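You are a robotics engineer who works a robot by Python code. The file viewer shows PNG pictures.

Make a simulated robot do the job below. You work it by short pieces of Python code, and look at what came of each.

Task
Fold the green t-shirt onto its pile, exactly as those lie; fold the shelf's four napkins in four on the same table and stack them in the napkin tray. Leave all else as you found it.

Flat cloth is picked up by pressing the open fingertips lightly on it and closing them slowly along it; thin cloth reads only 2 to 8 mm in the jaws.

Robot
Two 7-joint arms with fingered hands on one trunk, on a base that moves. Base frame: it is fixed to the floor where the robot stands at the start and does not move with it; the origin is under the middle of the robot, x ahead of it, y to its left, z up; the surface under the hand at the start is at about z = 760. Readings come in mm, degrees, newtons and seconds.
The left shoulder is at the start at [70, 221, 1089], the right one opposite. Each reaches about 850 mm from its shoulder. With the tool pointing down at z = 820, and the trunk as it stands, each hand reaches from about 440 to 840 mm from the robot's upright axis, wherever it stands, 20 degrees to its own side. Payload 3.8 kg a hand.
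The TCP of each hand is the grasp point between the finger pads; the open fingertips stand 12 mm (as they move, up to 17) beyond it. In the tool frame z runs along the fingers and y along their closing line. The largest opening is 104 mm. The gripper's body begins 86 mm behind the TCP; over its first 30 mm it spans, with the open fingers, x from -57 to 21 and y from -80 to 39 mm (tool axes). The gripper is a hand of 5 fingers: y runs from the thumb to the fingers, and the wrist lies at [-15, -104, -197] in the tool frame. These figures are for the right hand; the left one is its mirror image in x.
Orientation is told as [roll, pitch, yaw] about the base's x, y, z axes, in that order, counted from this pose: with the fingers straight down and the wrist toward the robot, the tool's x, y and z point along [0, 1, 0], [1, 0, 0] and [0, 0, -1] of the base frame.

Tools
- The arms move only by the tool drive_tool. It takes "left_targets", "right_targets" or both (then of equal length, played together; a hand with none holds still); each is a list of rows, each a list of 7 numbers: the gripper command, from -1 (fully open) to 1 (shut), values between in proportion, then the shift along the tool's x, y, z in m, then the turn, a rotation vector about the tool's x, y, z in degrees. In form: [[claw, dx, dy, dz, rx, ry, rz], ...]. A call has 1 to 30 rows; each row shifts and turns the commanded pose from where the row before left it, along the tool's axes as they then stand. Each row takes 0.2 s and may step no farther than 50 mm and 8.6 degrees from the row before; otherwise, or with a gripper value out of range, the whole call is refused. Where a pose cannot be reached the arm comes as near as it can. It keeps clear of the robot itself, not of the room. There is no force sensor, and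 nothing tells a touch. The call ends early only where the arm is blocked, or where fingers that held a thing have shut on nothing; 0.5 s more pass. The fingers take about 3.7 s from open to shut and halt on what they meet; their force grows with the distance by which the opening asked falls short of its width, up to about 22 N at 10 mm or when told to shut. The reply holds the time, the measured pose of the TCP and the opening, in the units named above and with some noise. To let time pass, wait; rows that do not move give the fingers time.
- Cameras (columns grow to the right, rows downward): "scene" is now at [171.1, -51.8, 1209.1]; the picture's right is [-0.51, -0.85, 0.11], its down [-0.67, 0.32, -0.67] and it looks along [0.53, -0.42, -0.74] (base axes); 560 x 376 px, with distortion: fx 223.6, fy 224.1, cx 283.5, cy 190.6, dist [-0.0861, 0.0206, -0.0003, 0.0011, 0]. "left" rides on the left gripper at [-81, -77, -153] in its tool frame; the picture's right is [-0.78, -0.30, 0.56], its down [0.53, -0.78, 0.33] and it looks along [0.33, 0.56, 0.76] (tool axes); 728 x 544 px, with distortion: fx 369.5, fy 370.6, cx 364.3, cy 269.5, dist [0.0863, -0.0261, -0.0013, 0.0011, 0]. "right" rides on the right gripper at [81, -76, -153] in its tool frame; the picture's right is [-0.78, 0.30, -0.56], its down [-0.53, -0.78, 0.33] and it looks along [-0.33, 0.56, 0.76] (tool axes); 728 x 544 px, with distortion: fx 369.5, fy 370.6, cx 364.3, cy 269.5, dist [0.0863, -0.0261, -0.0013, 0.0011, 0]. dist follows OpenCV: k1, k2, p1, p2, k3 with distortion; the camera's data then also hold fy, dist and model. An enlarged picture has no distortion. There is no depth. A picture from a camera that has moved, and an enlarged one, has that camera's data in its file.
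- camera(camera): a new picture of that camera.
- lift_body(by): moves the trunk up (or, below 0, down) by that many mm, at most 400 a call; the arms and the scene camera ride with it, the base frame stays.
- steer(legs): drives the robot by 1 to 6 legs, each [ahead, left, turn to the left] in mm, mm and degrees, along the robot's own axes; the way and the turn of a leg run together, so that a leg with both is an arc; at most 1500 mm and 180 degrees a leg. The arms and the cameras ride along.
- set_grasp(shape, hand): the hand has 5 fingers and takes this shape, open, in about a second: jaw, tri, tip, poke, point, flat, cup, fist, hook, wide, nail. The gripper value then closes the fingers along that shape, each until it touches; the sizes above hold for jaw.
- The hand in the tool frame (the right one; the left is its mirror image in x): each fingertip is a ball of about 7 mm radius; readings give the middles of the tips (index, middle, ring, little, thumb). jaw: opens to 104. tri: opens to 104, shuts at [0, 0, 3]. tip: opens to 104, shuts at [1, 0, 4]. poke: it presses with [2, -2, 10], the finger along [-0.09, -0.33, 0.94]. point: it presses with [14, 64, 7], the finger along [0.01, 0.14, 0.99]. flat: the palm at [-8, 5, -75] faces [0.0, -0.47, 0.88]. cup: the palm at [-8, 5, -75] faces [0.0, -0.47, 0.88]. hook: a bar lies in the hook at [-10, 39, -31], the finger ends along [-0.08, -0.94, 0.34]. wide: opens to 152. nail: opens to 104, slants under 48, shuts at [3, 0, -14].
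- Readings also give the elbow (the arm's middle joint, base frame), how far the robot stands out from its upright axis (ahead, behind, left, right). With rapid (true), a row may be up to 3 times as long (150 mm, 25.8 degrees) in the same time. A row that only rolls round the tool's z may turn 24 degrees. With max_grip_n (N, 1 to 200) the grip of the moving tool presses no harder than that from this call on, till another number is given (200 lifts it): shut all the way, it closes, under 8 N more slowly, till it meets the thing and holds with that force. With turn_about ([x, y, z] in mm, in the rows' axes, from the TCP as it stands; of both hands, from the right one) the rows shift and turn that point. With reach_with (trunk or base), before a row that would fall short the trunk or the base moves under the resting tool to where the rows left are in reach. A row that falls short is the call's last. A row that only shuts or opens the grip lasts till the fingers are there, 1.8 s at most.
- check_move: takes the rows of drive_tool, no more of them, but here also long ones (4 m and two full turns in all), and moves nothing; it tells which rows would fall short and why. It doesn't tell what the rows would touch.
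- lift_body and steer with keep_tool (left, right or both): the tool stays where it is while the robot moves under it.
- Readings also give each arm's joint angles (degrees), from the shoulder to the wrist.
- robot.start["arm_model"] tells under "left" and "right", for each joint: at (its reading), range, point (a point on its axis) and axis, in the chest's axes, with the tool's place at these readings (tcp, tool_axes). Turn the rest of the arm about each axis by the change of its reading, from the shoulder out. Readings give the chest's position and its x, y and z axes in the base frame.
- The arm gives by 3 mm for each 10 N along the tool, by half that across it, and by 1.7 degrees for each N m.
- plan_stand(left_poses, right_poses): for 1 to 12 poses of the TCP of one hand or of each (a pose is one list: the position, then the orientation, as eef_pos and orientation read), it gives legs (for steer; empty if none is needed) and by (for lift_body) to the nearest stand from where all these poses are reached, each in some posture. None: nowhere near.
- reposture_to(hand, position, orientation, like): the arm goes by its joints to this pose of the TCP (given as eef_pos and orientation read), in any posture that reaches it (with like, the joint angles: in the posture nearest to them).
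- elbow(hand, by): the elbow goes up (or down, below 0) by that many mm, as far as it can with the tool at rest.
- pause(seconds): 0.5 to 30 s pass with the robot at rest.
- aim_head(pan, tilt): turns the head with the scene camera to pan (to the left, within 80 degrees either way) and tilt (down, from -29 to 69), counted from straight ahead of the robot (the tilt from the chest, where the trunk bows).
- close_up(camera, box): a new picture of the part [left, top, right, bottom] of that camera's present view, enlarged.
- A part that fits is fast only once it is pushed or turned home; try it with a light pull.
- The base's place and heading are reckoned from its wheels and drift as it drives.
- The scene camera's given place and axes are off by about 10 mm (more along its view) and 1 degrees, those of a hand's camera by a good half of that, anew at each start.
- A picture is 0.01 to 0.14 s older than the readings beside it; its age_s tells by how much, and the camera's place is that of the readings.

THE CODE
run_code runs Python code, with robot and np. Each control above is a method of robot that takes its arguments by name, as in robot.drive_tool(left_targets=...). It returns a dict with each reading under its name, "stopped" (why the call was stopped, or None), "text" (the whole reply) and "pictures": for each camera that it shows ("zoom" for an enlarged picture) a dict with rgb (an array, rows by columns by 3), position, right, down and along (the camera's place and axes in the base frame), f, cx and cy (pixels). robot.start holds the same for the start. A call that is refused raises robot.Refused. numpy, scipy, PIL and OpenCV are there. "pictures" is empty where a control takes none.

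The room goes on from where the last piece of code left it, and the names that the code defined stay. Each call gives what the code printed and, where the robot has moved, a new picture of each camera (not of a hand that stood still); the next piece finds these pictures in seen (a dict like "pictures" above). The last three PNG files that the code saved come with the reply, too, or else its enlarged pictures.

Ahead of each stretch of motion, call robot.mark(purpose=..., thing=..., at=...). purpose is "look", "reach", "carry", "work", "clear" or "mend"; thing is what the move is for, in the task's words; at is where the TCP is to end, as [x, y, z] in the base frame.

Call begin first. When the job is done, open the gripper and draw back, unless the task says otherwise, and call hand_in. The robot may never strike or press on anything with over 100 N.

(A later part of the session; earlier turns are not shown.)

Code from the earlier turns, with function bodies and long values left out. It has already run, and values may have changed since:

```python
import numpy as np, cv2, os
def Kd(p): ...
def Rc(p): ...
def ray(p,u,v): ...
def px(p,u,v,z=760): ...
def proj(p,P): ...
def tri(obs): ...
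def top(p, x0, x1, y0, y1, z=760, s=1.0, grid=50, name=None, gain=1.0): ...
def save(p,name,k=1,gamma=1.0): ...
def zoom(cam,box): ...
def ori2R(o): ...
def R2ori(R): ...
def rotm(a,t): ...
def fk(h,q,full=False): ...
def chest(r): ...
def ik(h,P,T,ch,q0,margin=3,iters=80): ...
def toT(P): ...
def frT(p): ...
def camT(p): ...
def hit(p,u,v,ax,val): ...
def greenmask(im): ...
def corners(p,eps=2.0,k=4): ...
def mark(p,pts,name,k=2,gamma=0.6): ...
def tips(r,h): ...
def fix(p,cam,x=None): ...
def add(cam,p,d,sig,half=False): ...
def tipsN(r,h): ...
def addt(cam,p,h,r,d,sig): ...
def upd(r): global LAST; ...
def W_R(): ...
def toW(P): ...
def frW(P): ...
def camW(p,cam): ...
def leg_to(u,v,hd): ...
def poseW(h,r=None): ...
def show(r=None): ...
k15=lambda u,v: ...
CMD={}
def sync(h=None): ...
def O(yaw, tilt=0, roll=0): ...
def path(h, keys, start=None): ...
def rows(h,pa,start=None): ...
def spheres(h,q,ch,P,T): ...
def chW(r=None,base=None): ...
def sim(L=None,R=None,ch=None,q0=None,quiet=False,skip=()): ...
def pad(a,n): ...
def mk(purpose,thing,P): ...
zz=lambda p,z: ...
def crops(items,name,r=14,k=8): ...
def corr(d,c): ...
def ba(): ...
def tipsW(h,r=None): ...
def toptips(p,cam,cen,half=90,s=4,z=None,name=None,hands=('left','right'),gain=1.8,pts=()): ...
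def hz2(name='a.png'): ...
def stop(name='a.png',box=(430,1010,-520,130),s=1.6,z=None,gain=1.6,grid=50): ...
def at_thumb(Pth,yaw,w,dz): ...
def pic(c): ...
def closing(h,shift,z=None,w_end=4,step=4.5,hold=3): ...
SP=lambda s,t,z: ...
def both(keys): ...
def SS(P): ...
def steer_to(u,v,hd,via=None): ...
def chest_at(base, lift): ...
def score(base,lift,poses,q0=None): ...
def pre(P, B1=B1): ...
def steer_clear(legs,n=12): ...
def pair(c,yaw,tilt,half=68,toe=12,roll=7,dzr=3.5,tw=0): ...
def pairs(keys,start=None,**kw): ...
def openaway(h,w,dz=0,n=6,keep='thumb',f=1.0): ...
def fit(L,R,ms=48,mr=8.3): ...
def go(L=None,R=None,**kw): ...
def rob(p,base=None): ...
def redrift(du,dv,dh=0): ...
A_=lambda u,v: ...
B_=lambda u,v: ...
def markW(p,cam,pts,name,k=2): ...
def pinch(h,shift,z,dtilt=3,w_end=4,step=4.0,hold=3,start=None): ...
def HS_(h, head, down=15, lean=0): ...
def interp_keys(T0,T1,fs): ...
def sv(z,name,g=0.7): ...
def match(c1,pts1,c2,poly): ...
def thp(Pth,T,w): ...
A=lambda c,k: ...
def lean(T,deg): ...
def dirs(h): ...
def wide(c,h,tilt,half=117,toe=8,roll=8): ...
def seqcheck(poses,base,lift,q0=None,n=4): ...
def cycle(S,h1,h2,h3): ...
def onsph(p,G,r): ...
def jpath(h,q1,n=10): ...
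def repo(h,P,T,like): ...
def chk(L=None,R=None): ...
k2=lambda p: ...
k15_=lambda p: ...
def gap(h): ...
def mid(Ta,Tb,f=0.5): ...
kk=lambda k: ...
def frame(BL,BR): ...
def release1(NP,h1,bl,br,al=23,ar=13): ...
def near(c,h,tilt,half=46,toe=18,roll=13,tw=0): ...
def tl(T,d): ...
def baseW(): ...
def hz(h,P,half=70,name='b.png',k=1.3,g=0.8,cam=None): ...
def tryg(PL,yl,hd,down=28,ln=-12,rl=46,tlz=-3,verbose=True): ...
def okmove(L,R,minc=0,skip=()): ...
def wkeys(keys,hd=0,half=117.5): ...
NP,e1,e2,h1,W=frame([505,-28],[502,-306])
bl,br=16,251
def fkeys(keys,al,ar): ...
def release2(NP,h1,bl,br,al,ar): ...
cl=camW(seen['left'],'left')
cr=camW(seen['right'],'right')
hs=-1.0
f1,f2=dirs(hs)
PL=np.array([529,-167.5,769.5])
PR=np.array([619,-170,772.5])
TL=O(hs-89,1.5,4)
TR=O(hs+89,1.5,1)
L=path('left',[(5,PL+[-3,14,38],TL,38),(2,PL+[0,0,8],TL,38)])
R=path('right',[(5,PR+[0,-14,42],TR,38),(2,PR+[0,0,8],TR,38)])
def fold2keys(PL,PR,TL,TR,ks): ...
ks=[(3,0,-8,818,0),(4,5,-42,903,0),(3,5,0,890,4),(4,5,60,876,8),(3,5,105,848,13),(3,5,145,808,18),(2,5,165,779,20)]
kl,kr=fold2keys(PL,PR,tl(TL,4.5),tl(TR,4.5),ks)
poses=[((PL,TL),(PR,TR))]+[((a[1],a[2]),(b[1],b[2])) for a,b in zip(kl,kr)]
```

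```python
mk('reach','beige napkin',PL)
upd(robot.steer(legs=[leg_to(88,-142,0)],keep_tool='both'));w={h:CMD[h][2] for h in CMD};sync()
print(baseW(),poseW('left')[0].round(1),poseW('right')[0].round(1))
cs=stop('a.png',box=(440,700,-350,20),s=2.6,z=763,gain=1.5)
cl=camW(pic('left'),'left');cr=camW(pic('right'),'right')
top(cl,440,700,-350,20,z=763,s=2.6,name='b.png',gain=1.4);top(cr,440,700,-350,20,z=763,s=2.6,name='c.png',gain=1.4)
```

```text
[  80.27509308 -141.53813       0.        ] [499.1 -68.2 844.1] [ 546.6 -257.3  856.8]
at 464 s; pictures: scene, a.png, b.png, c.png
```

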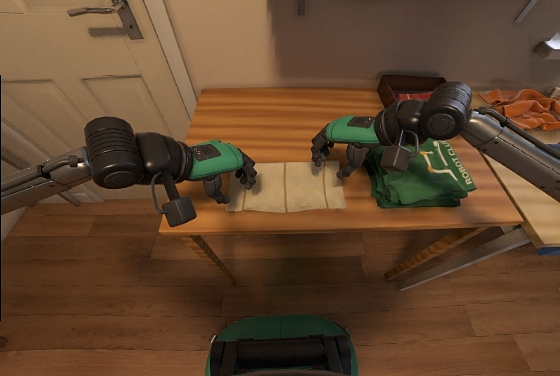

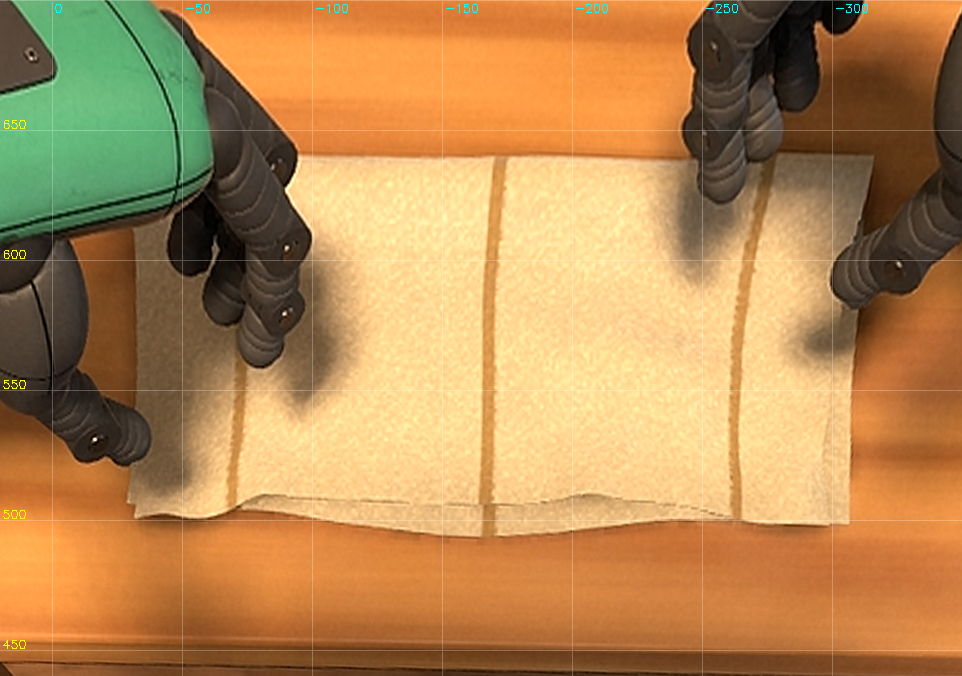

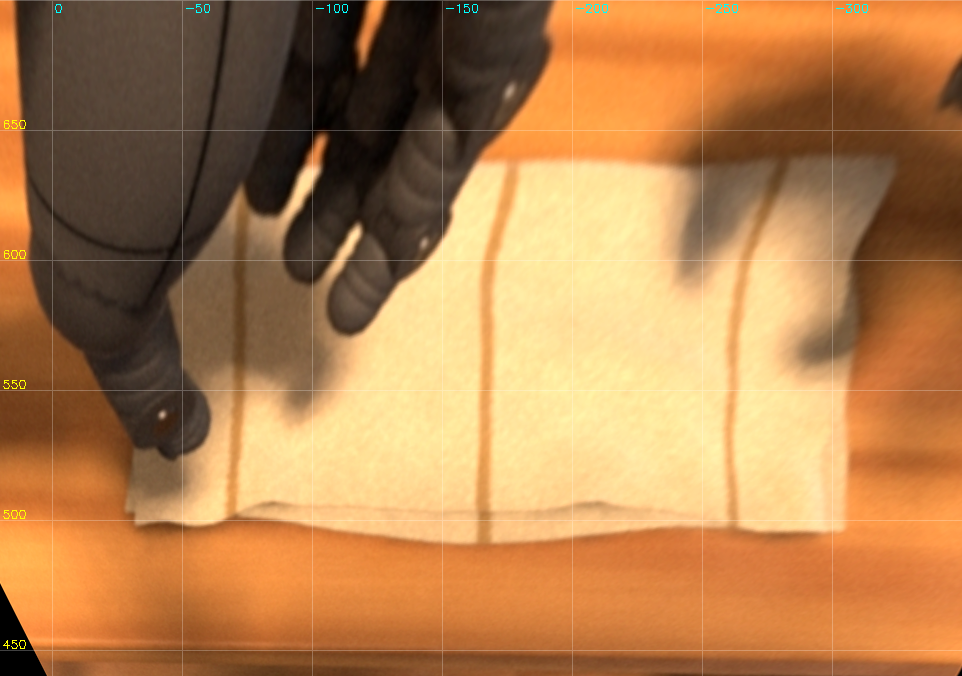

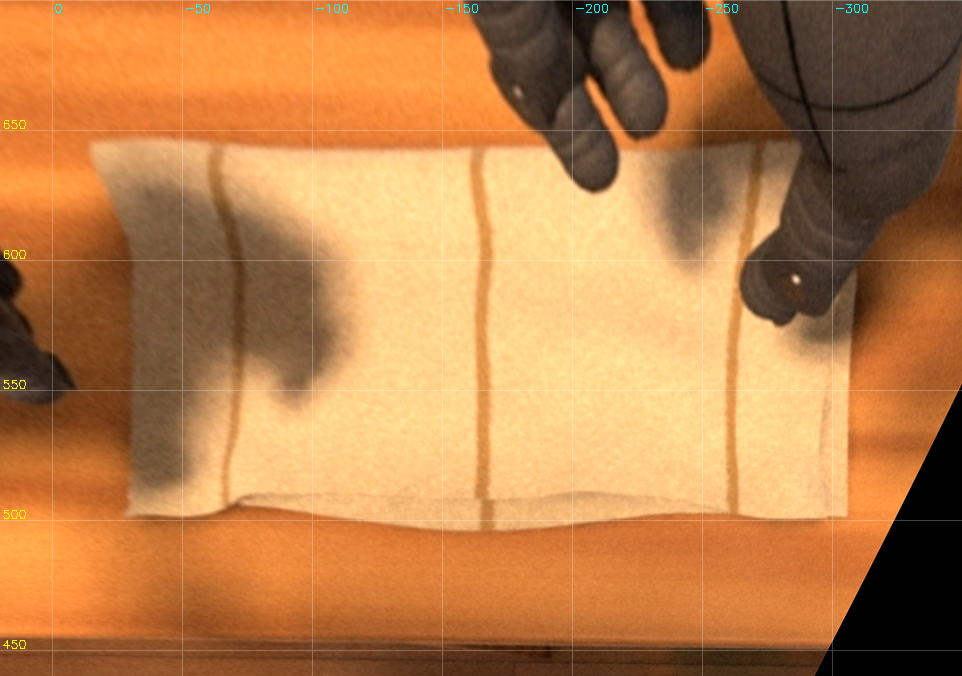

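```python
PL=np.array([526,-166.5,769.5]);PR=np.array([615,-168,772.5])
L=path('left',[(5,PL+[-5,14,38],TL,38),(2,PL+[0,0,8],TL,38),(2,PL,TL,38)]);R=path('right',[(5,PR+[3,-14,42],TR,38),(2,PR+[0,0,8],TR,38),(2,PR,TR,38)])
if okmove(L,R,skip=('table',)):
    go(L,R);print(tipsW('left').round(1),tipsW('right').round(1))
    zl2=hz('left',poseW('left')[0],130,'b.png',k=1.2,g=0.7);zr2=hz('right',poseW('right')[0],130,'c.png',k=1.2,g=0.7)
```

```text
ik {'left': (np.float64(0.0), 8), 'right': (np.float64(0.3), 6)} near {'arms': (15, 8, 'hand3', 'hand5')} {'left': [68, 36, -76, 105, 78, -54, -31], 'right': [62, 28, -57, 82, 84, -70, -50]}
9 ['every row is in reach']
left at [ 525.7 -166.6  771.2] off [-0.3 -0.1  1.7] 0.1 w 38.0
right at [ 614.5 -168.   774.3] off [-0.5 -0.   1.8] 0.1 w 38.2
[[ 519.8 -193.5  767.6]
 [ 537.6 -193.1  768.7]
 [ 554.  -191.9  773.3]
 [ 567.5 -194.7  786.7]
 [ 527.7 -139.8  767.8]] [[ 609.2 -142.1  771.8]
 [ 626.5 -142.7  770.9]
 [ 642.8 -142.3  774.6]
 [ 658.6 -141.9  786.5]
 [ 614.3 -193.5  771. ]]
at 466 s; pictures: scene, right, left, b.png, c.png
```

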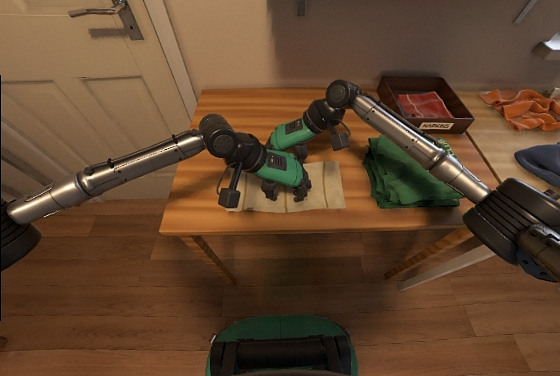

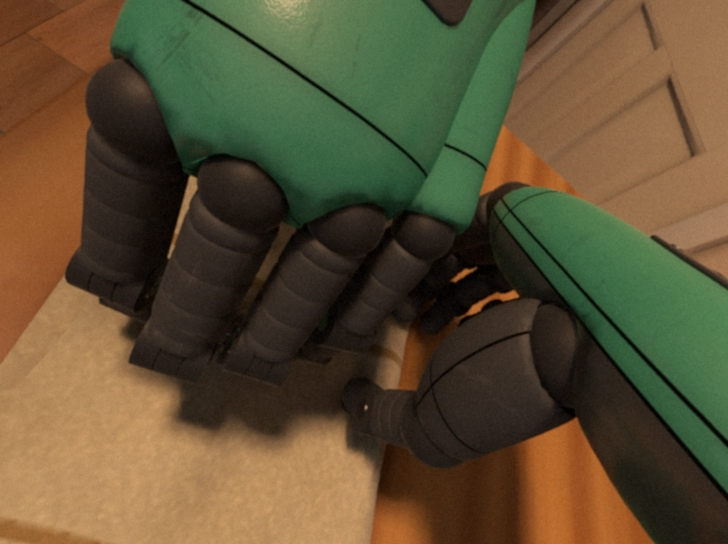

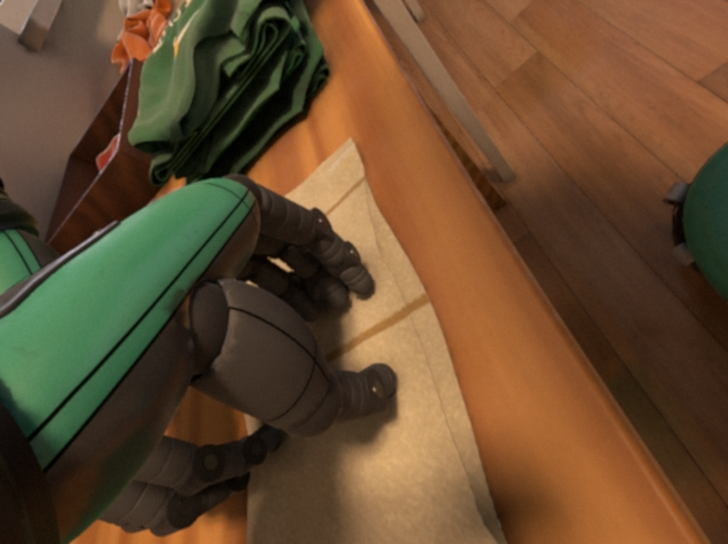

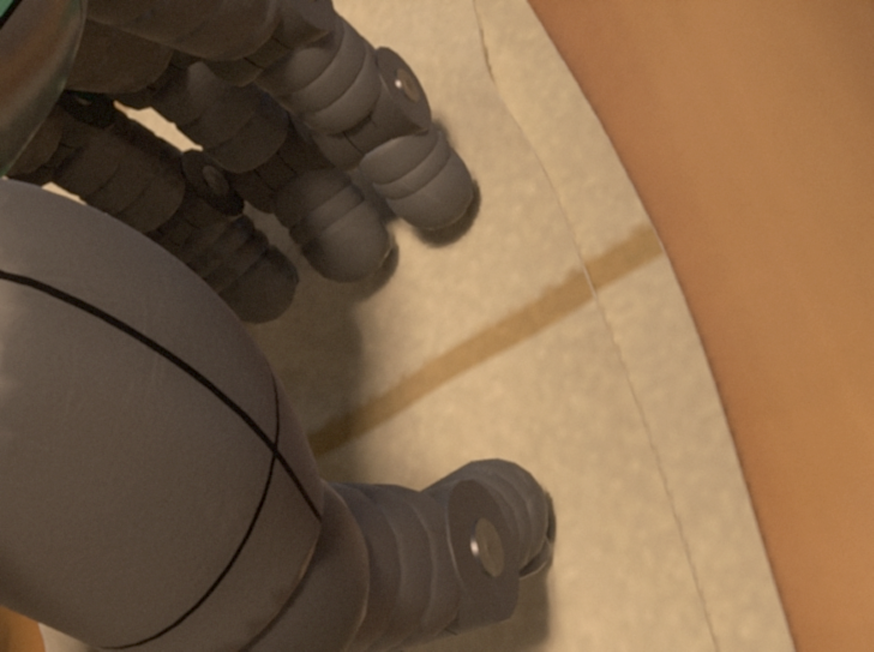

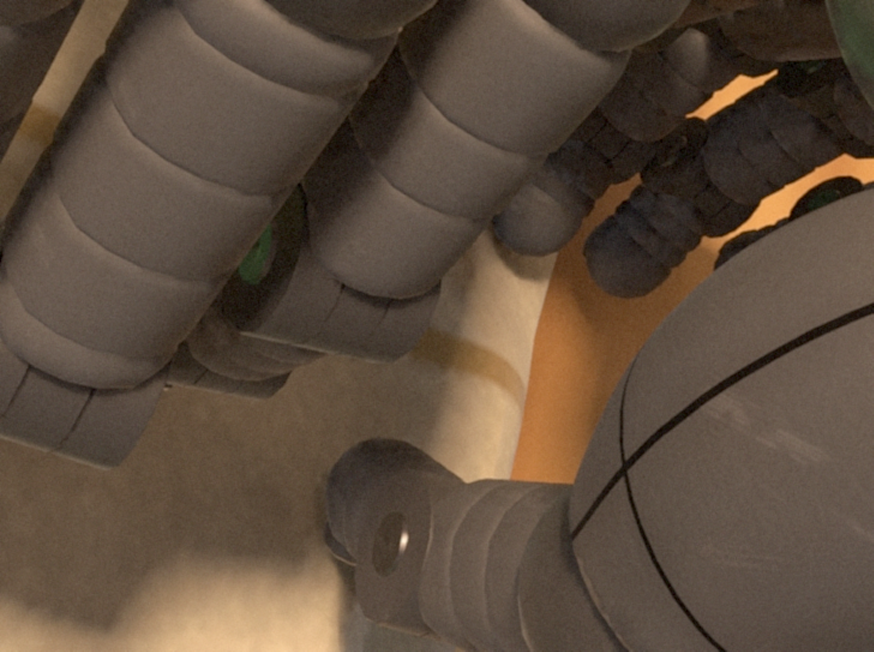

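```python
L=pinch('left',-3,769.2,dtilt=4.5,step=3.5);R=pinch('right',-3,772.2,dtilt=4.5,step=3.5)
L+=path('left',[(4,zz(L[-1][0]-f2*6,818),None,0)],start=L[-1]);R+=path('right',[(4,zz(R[-1][0]-f2*6,820.5),None,0)],start=R[-1])
mk('work','beige napkin',L[-1][0]);go(L,R,max_grip_n=20);print(gap('left'),gap('right'))
zl2=hz('left',poseW('left')[0]+[0,0,-15],150,'b.png',k=1.2,g=0.7);zs2=hz('scene',[570,-168,790],70,'a.png',k=2,g=0.7)
```

```text
left at [ 525.6 -169.7  817.4] off [-0.3 -0.2 -0.6] 0.2 w 4.8
right at [ 613.5 -177.5  820.4] off [-1.3 -0.5 -0.1] 0.2 w 4.8
[16.1 18.7] [14.8 17.6]
at 470 s; pictures: scene, right, left, b.png, a.png
```

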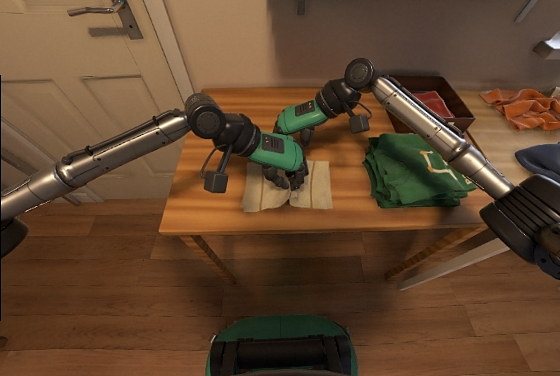

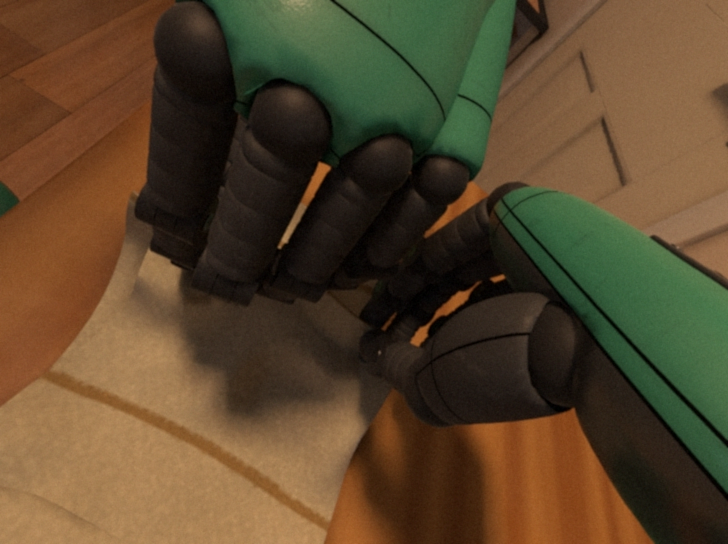

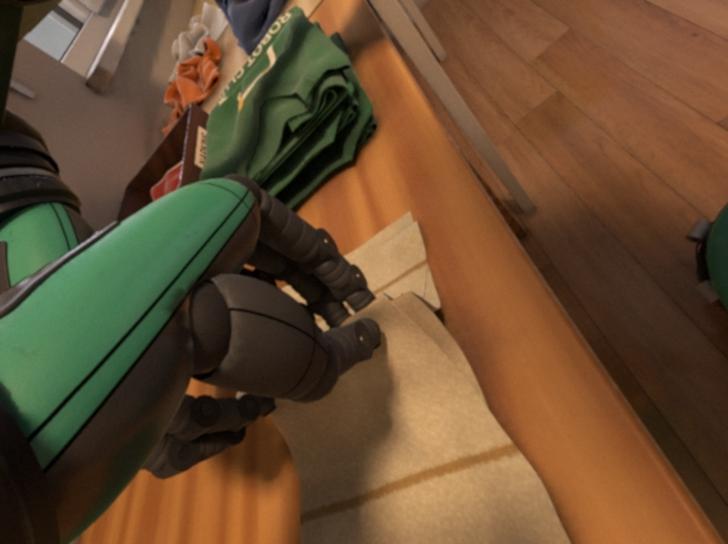

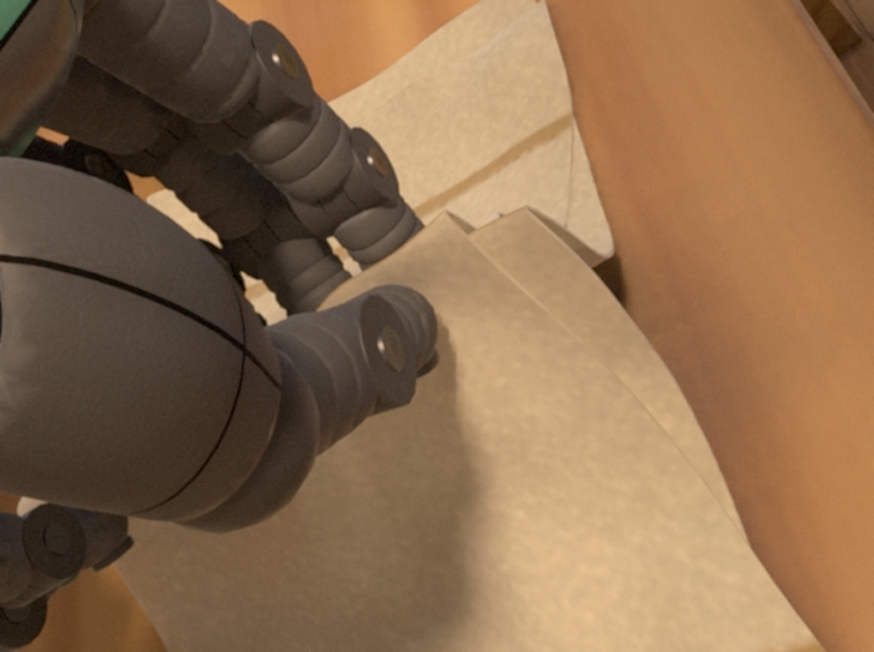

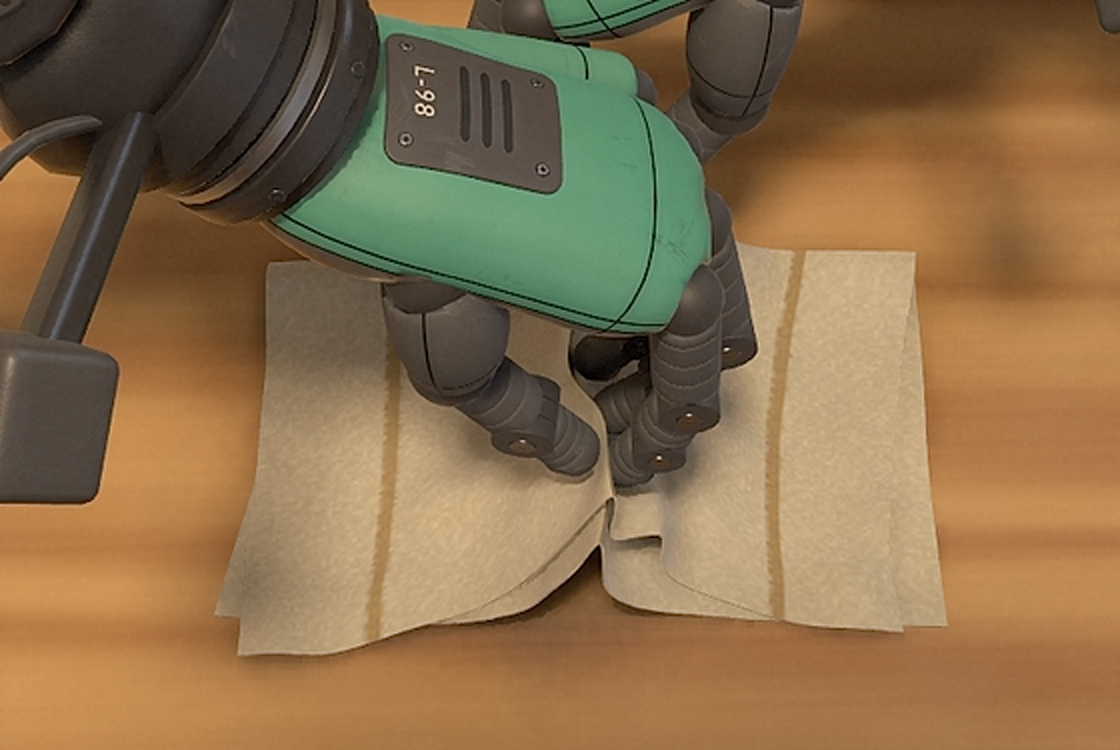

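```python
TL1=CMD['left'][1];TR1=CMD['right'][1]
kl,kr=fold2keys(PL+[1,0,0],PR-[1,0,0],TL1,TR1,[(2,4,-24,862,0),(3,8,-45,905,0),(3,10,0,892,4),(4,10,60,877,8)])
L=path('left',kl);R=path('right',kr)
if okmove(L,R):
    mk('work','beige napkin',L[-1][0]);go(L,R);print(gap('left'),gap('right'))
    zl2=hz('left',poseW('left')[0]+[0,-10,-80],170,'b.png',k=1.2,g=0.7);zs2=hz('scene',[570,-128,790],70,'a.png',k=2,g=0.7)
```

```text
ik {'left': (np.float64(0.2), 5), 'right': (np.float64(0.2), 5)} near {'arms': (12, 2, 'hand3', 'hand6')} {'left': [66, 51, -60, 112, 101, -57, -44], 'right': [76, 18, -58, 79, 83, -79, -37]}
12 ['every row is in reach']
left at [ 537.4 -106.5  876.9] off [-0.7  0.2 -0.1] 0.2 w 1.8
right at [ 624.4 -107.9  879.1] off [-0.7  0.2 -0.4] 0.3 w 4.0
[14.9 16.9] [14.4 17.6]
at 473 s; pictures: scene, right, left, b.png, a.png
```

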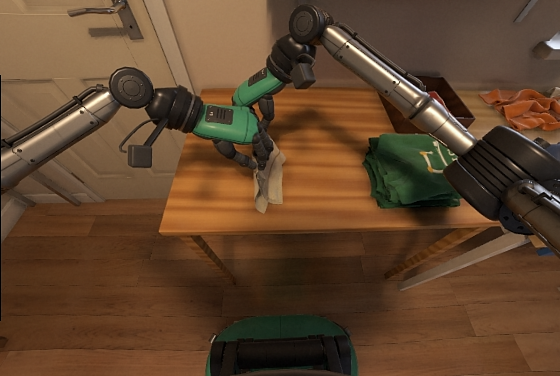

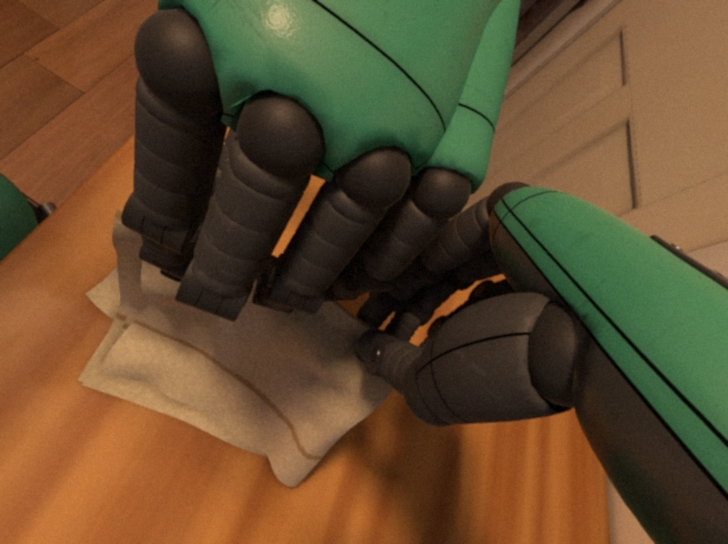

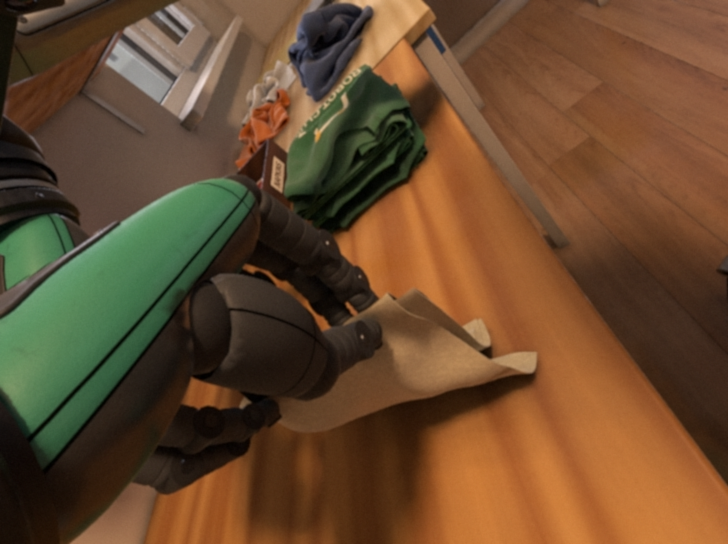

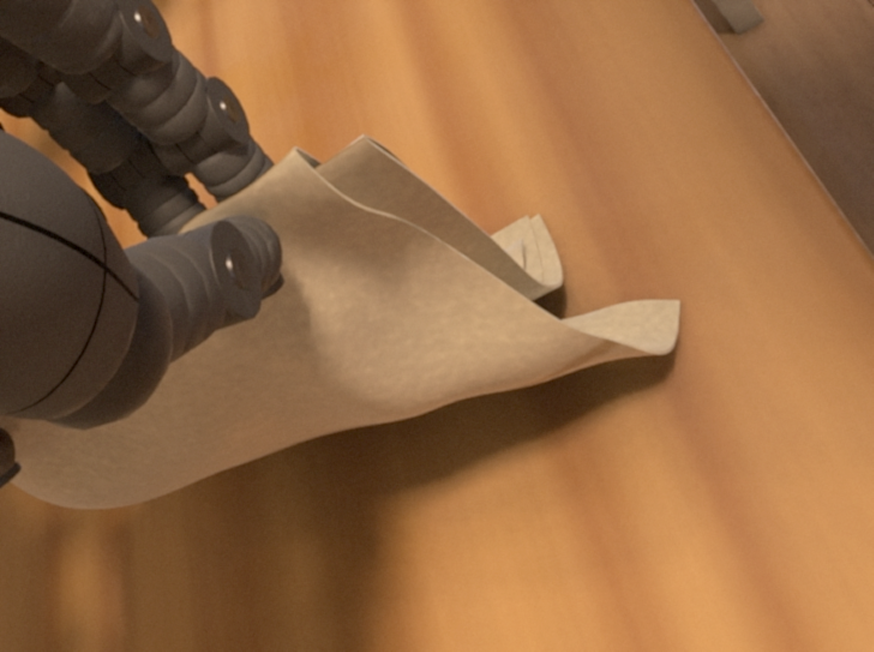

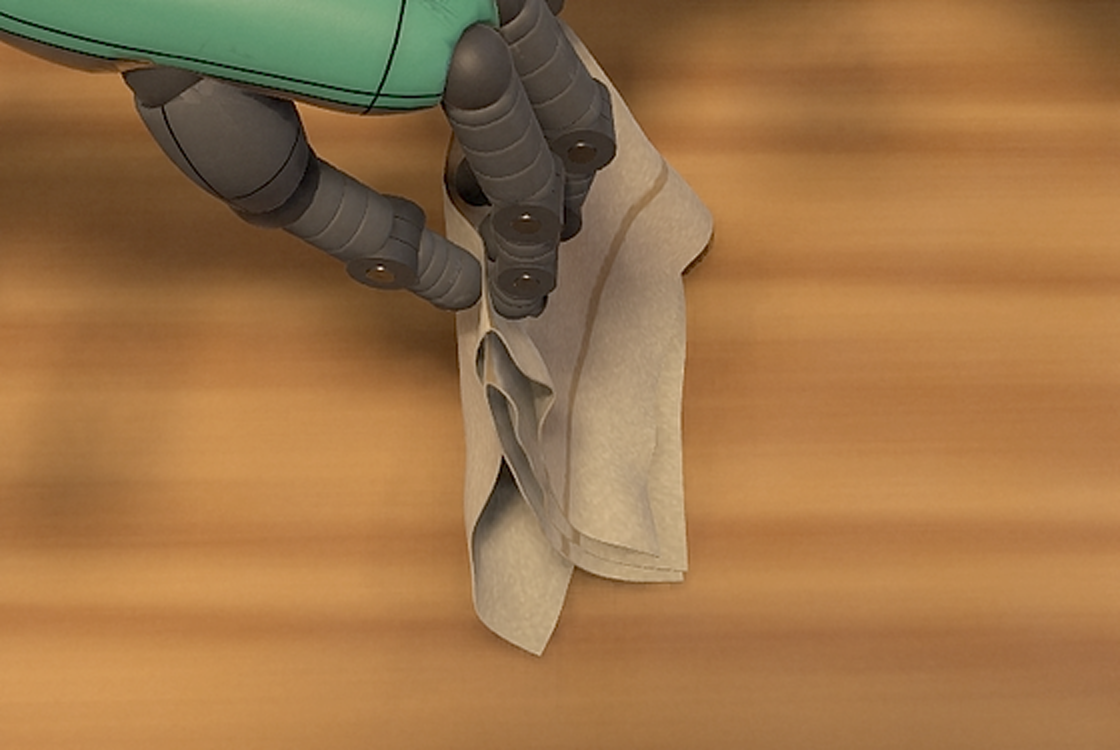

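```python
kl,kr=fold2keys(PL+[1,0,0],PR-[1,0,0],TL1,TR1,[(3,13,108,848,13),(3,16,148,810,18),(3,18,175,779.5,20)])
L=path('left',kl);R=path('right',kr)
if okmove(L,R,skip=('table',)):
    mk('work','beige napkin',L[-1][0]);go(L,R);print(gap('left'),gap('right'))
    zl2=hz('left',poseW('left')[0]+[0,-50,-10],190,'b.png',k=1.2,g=0.7);cs=stop('a.png',box=(440,700,-200,120),s=3,z=765,gain=1.5)
```

```text
ik {'left': (np.float64(0.3), 7), 'right': (np.float64(0.1), 8)} near {'arms': (13, 8, 'hand3', 'hand6')} {'left': [44, 60, -50, 96, 127, -58, -87], 'right': [80, -12, -69, 40, 73, -72, -42]}
9 ['every row is in reach']
left at [547.5   8.6 779.1] off [-0.6  0.4 -0.4] 0.2 w 1.6
right at [634.4   7.2 781.5] off [-0.6  0.5 -0.5] 0.5 w 4.0
[16.1 16.9] [14.4 17.6]
at 476 s; pictures: scene, right, left, b.png, a.png
```

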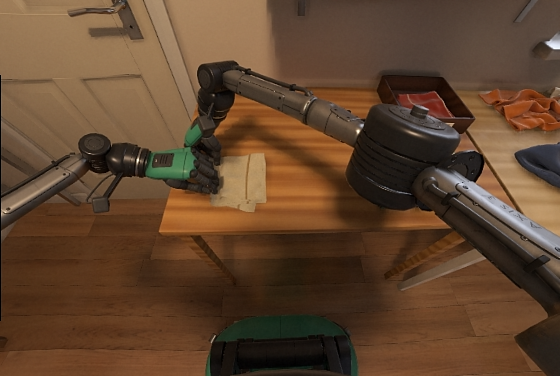

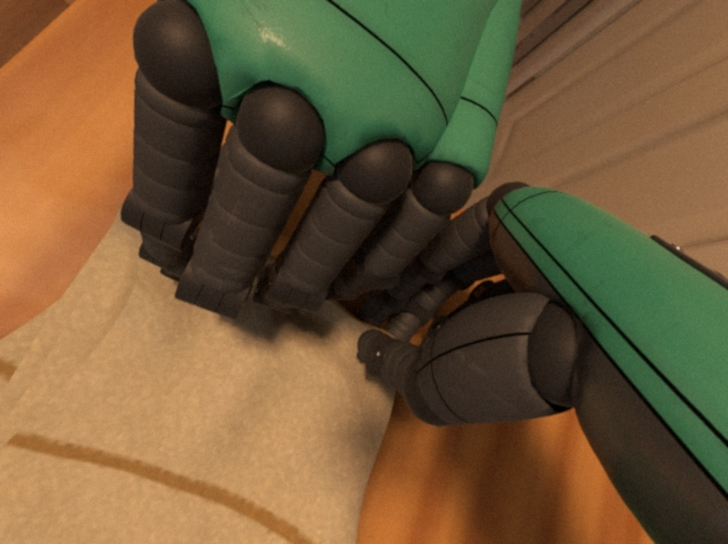

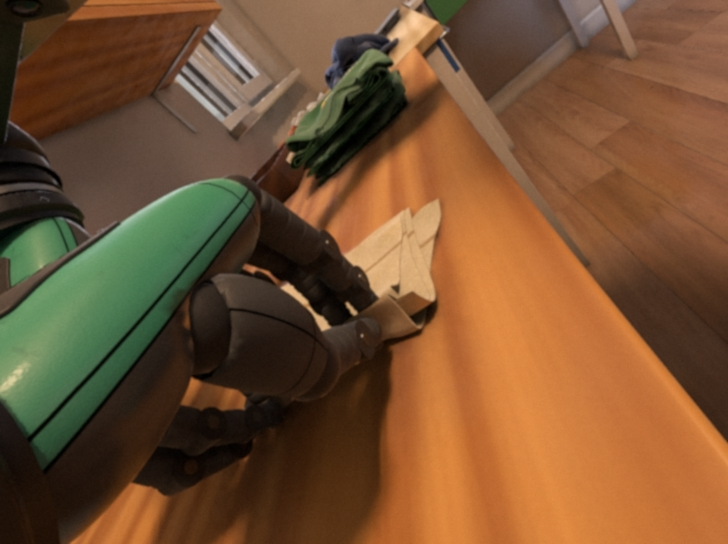

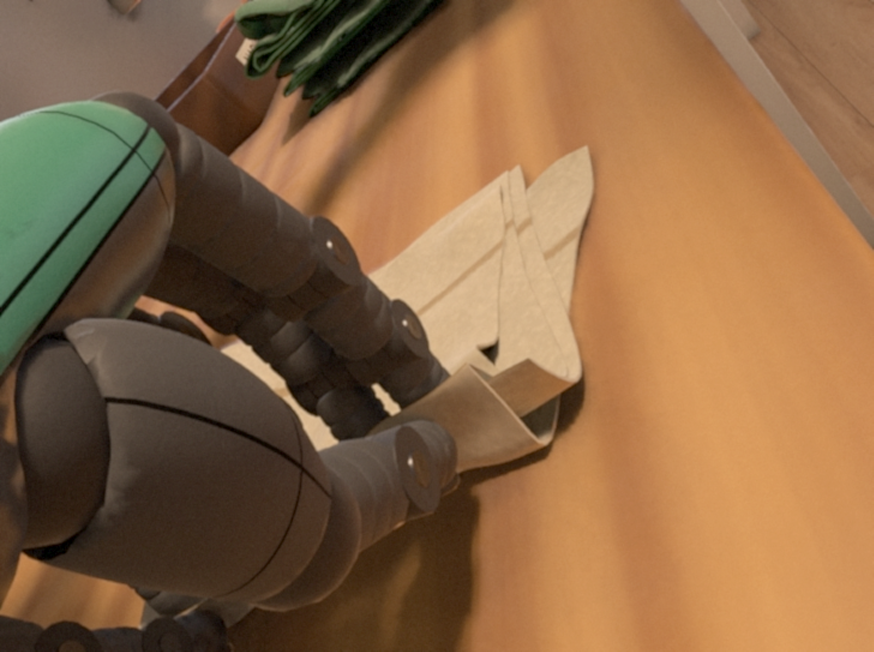

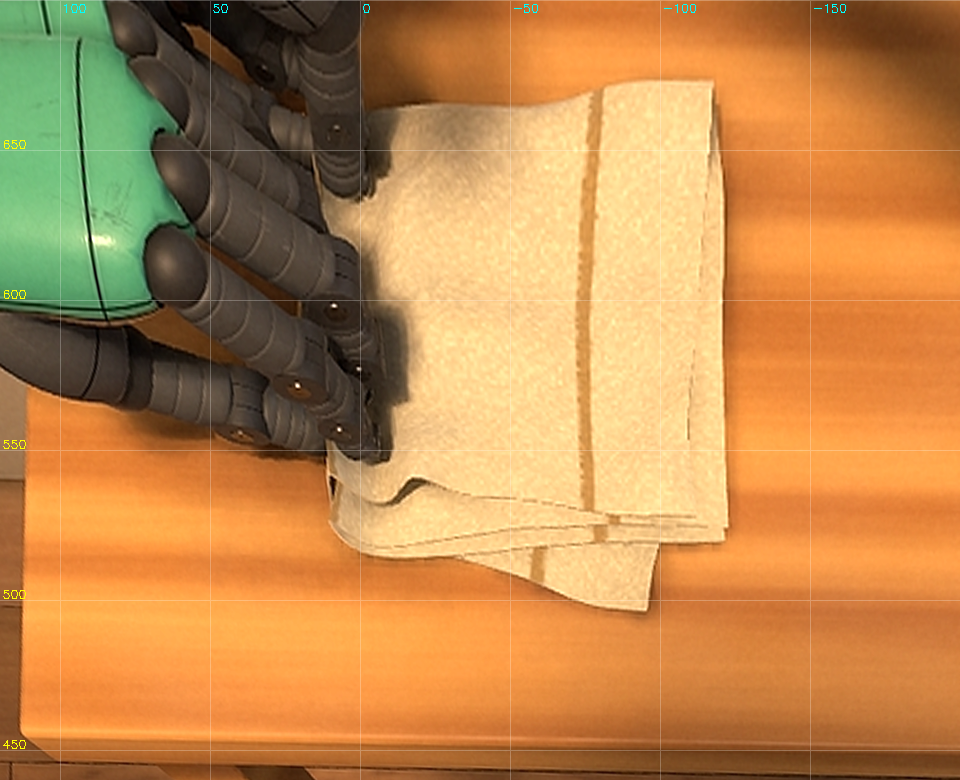

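```python
PLe,TLe,_=CMD['left'];PRe,TRe,_=CMD['right']
L=path('left',[(3,PLe+f2*9+[0,0,2],None,22),(2,PLe+f2*26+[0,0,7],None,28),(3,PLe+f2*85-f1*22+[0,0,50],mid(TLe,O(-55,20),0.3),30),(4,[545,175,895],O(-55,20),32)])
R=path('right',[(3,PRe+f2*9+[0,0,3],None,22),(2,PRe+f2*24+[0,0,10],None,28),(3,PRe+f2*22+[0,0,45],mid(TRe,TR,0.5),34),(4,[600,-12,835],O(hs+89,-3,1),40)])
if okmove(L,R,skip=('table',)):
    mk('clear','beige napkin',L[-1][0]);go(L,R)
    cs=stop('a.png',box=(440,700,-200,120),s=3,z=765,gain=1.5);zl2=hz('left',[590,-50,765],150,'b.png',k=1.2,g=0.7);zr2=hz('right',[590,-30,765],230,'c.png',k=1.2,g=0.7)
```

```text
ik {'left': (np.float64(0.2), 4), 'right': (np.float64(0.3), 8)} near {'arms': (12, 5, 'hand3', 'hand2')} {'left': [34, 101, -41, 111, 155, -38, -79], 'right': [82, 8, -75, 72, 86, -66, -31]}
12 ['every row is in reach']
left at [543.9 175.6 895.2] off [-1.1  0.6  0.2] 0.4 w 31.0
right at [599.3 -12.8 834.6] off [-0.7 -0.8 -0.4] 0.4 w 39.6
at 479 s; pictures: scene, right, left, a.png, b.png, c.png
```

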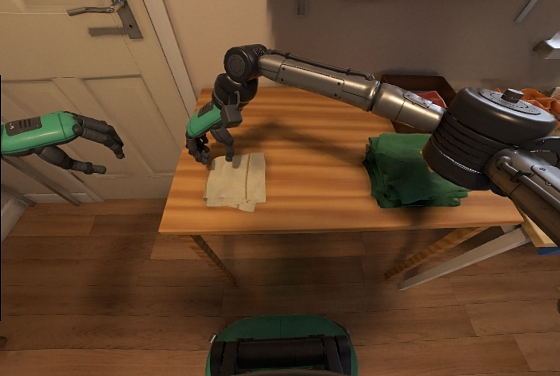

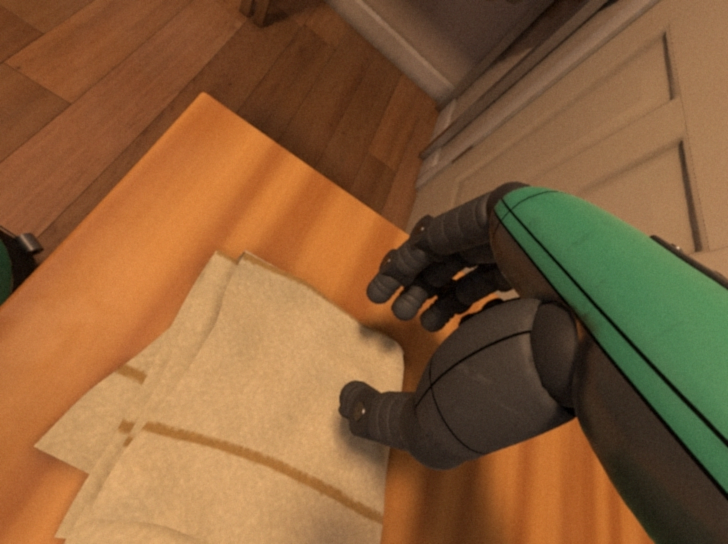

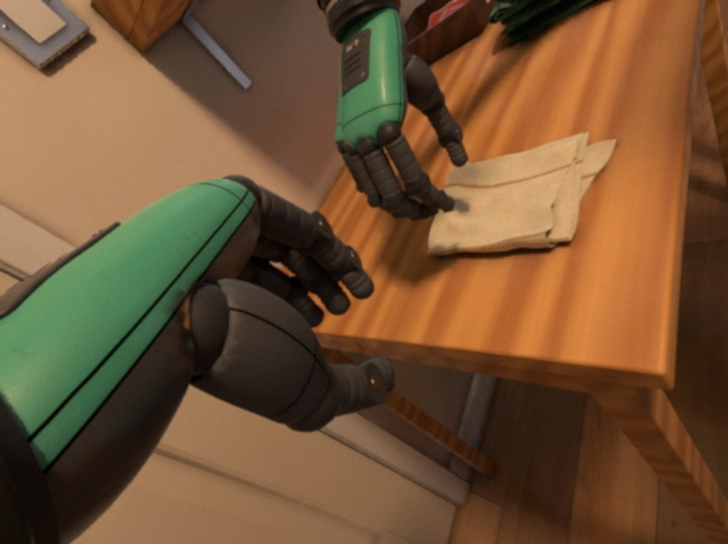

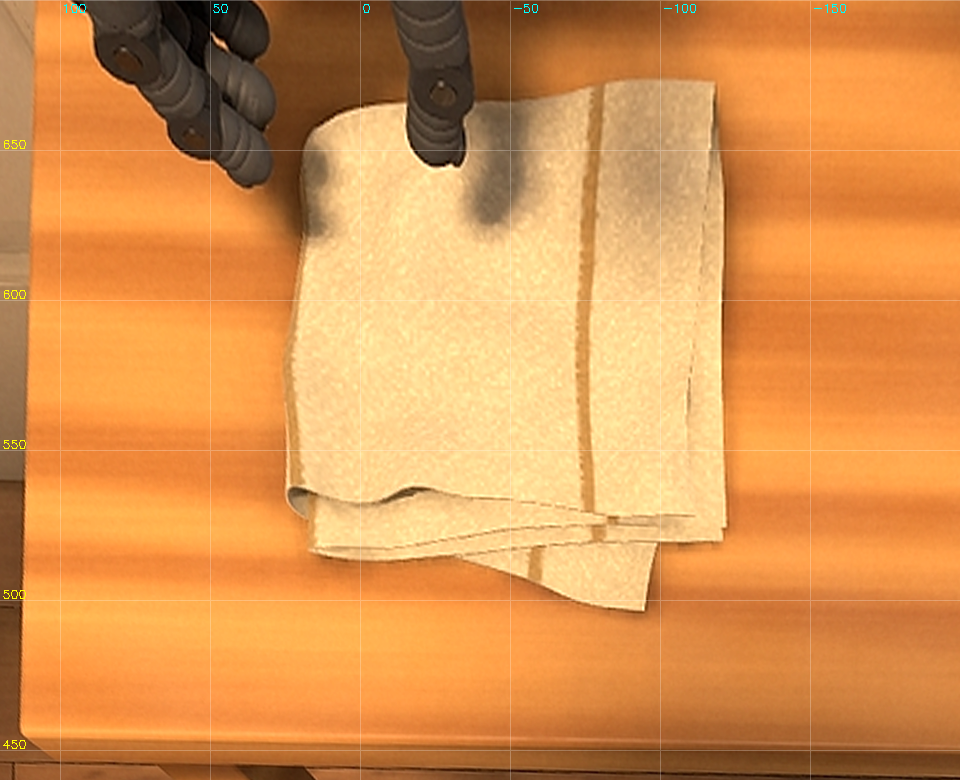

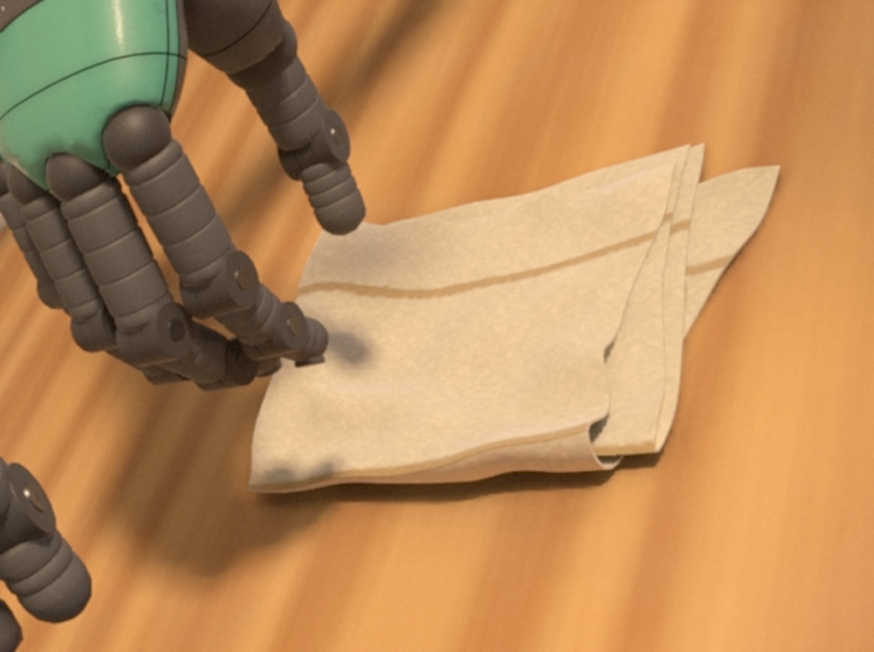

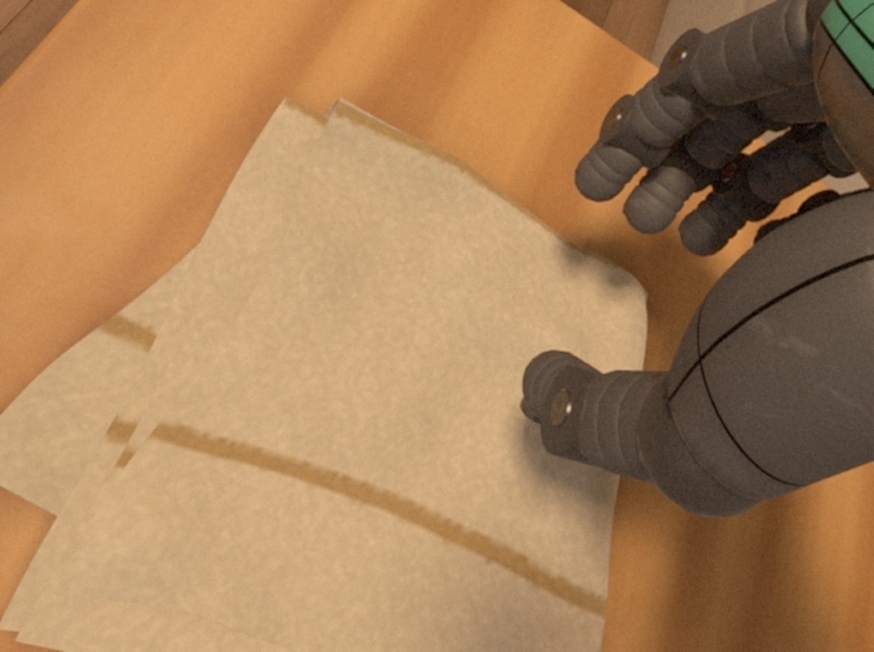

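```python
cr=camW(seen['right'],'right');print([px(cr,*p,770).round(1)[:2] for p in ((245,252),(320,296),(365,325))])
Tp=O(91,-5);Pp=np.array([589,7.5,772.5])
R=path('right',[(3,Pp+[0,0,16],Tp,40),(2,Pp,Tp,40)])
if okmove(None,R,skip=('table',)):
    mk('reach','beige napkin',Pp);go(None,R);print(tipsW('right').round(1))
    zl2=hz('left',[590,0,770],70,'b.png',k=1.2,g=0.7);zr2=hz('right',poseW('right')[0],130,'c.png',k=1.2,g=0.7)
```

```text
[array([530.5,  25.4]), array([583.9,  24. ]), array([620.9,  21.5])]
ik {'left': (0, 0), 'right': (np.float64(0.2), 2)} near {} {'left': [37, 101, -43, 112, 154, -38, -79], 'right': [83, 4, -86, 66, 90, -57, -35]}
5 ['every row is in reach']
right at [588.1   8.  775.3] off [-0.9  0.5  2.8] 0.1 w 40.0
[[581.9  33.6 769.6]
 [599.3  34.9 768.3]
 [615.6  37.4 773.5]
 [630.5  38.2 784.7]
 [588.5 -20.2 774.4]]
at 480 s; pictures: scene, right, b.png, c.png
```

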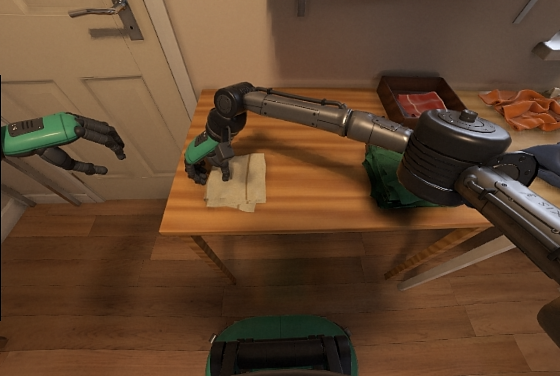

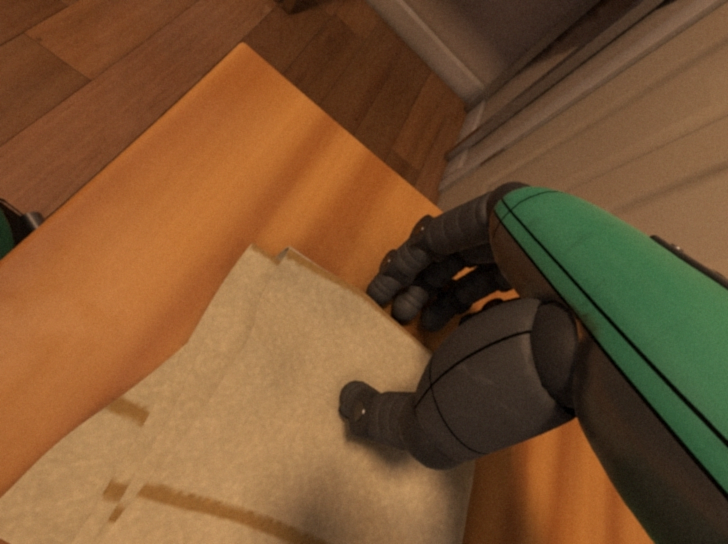

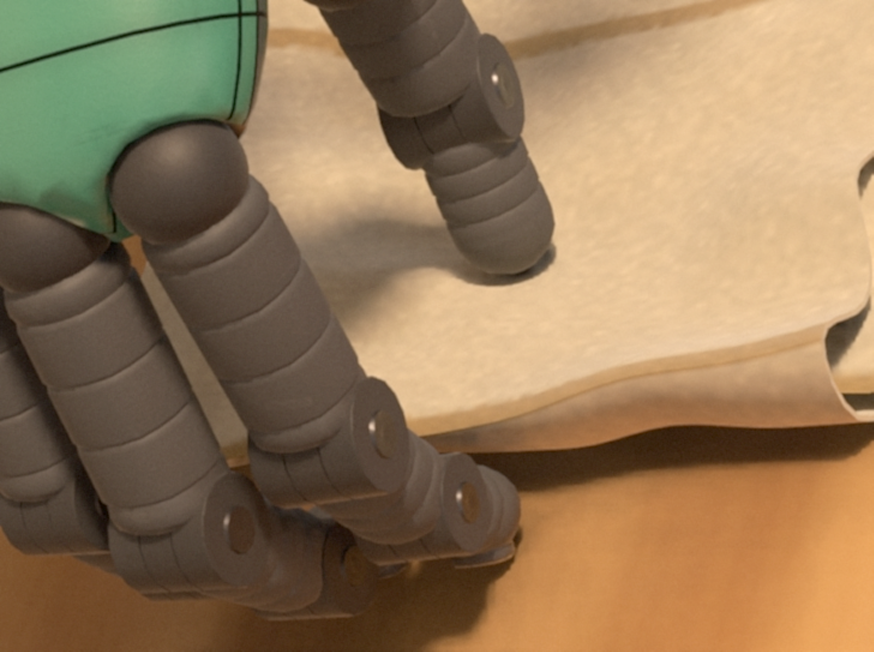

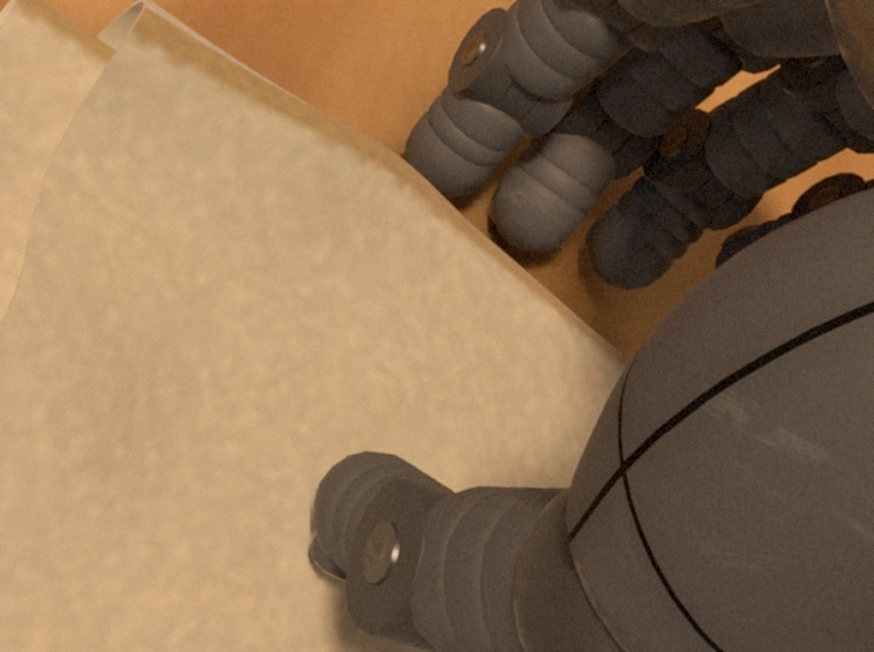

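```python
R=pinch('right',-21,773.0,dtilt=4,step=3.5)
R+=path('right',[(4,R[-1][0]+[0,-14,50],None,0)],start=R[-1])
go(None,R,max_grip_n=20);print(gap('right'))
zl2=hz('left',poseW('right')[0]+[0,-20,-15],90,'b.png',k=1.2,g=0.7);zr2=hz('right',poseW('right')[0],160,'c.png',k=1.2,g=0.7);zs2=hz('scene',poseW('right')[0]+[0,-30,-20],50,'a.png',k=2,g=0.7)
```

```text
right at [588.8 -27.1 822.7] off [-0.6  0.4 -0.3] 0.2 w 5.2
[16.3 20.5]
at 484 s; pictures: scene, right, b.png, c.png, a.png
```

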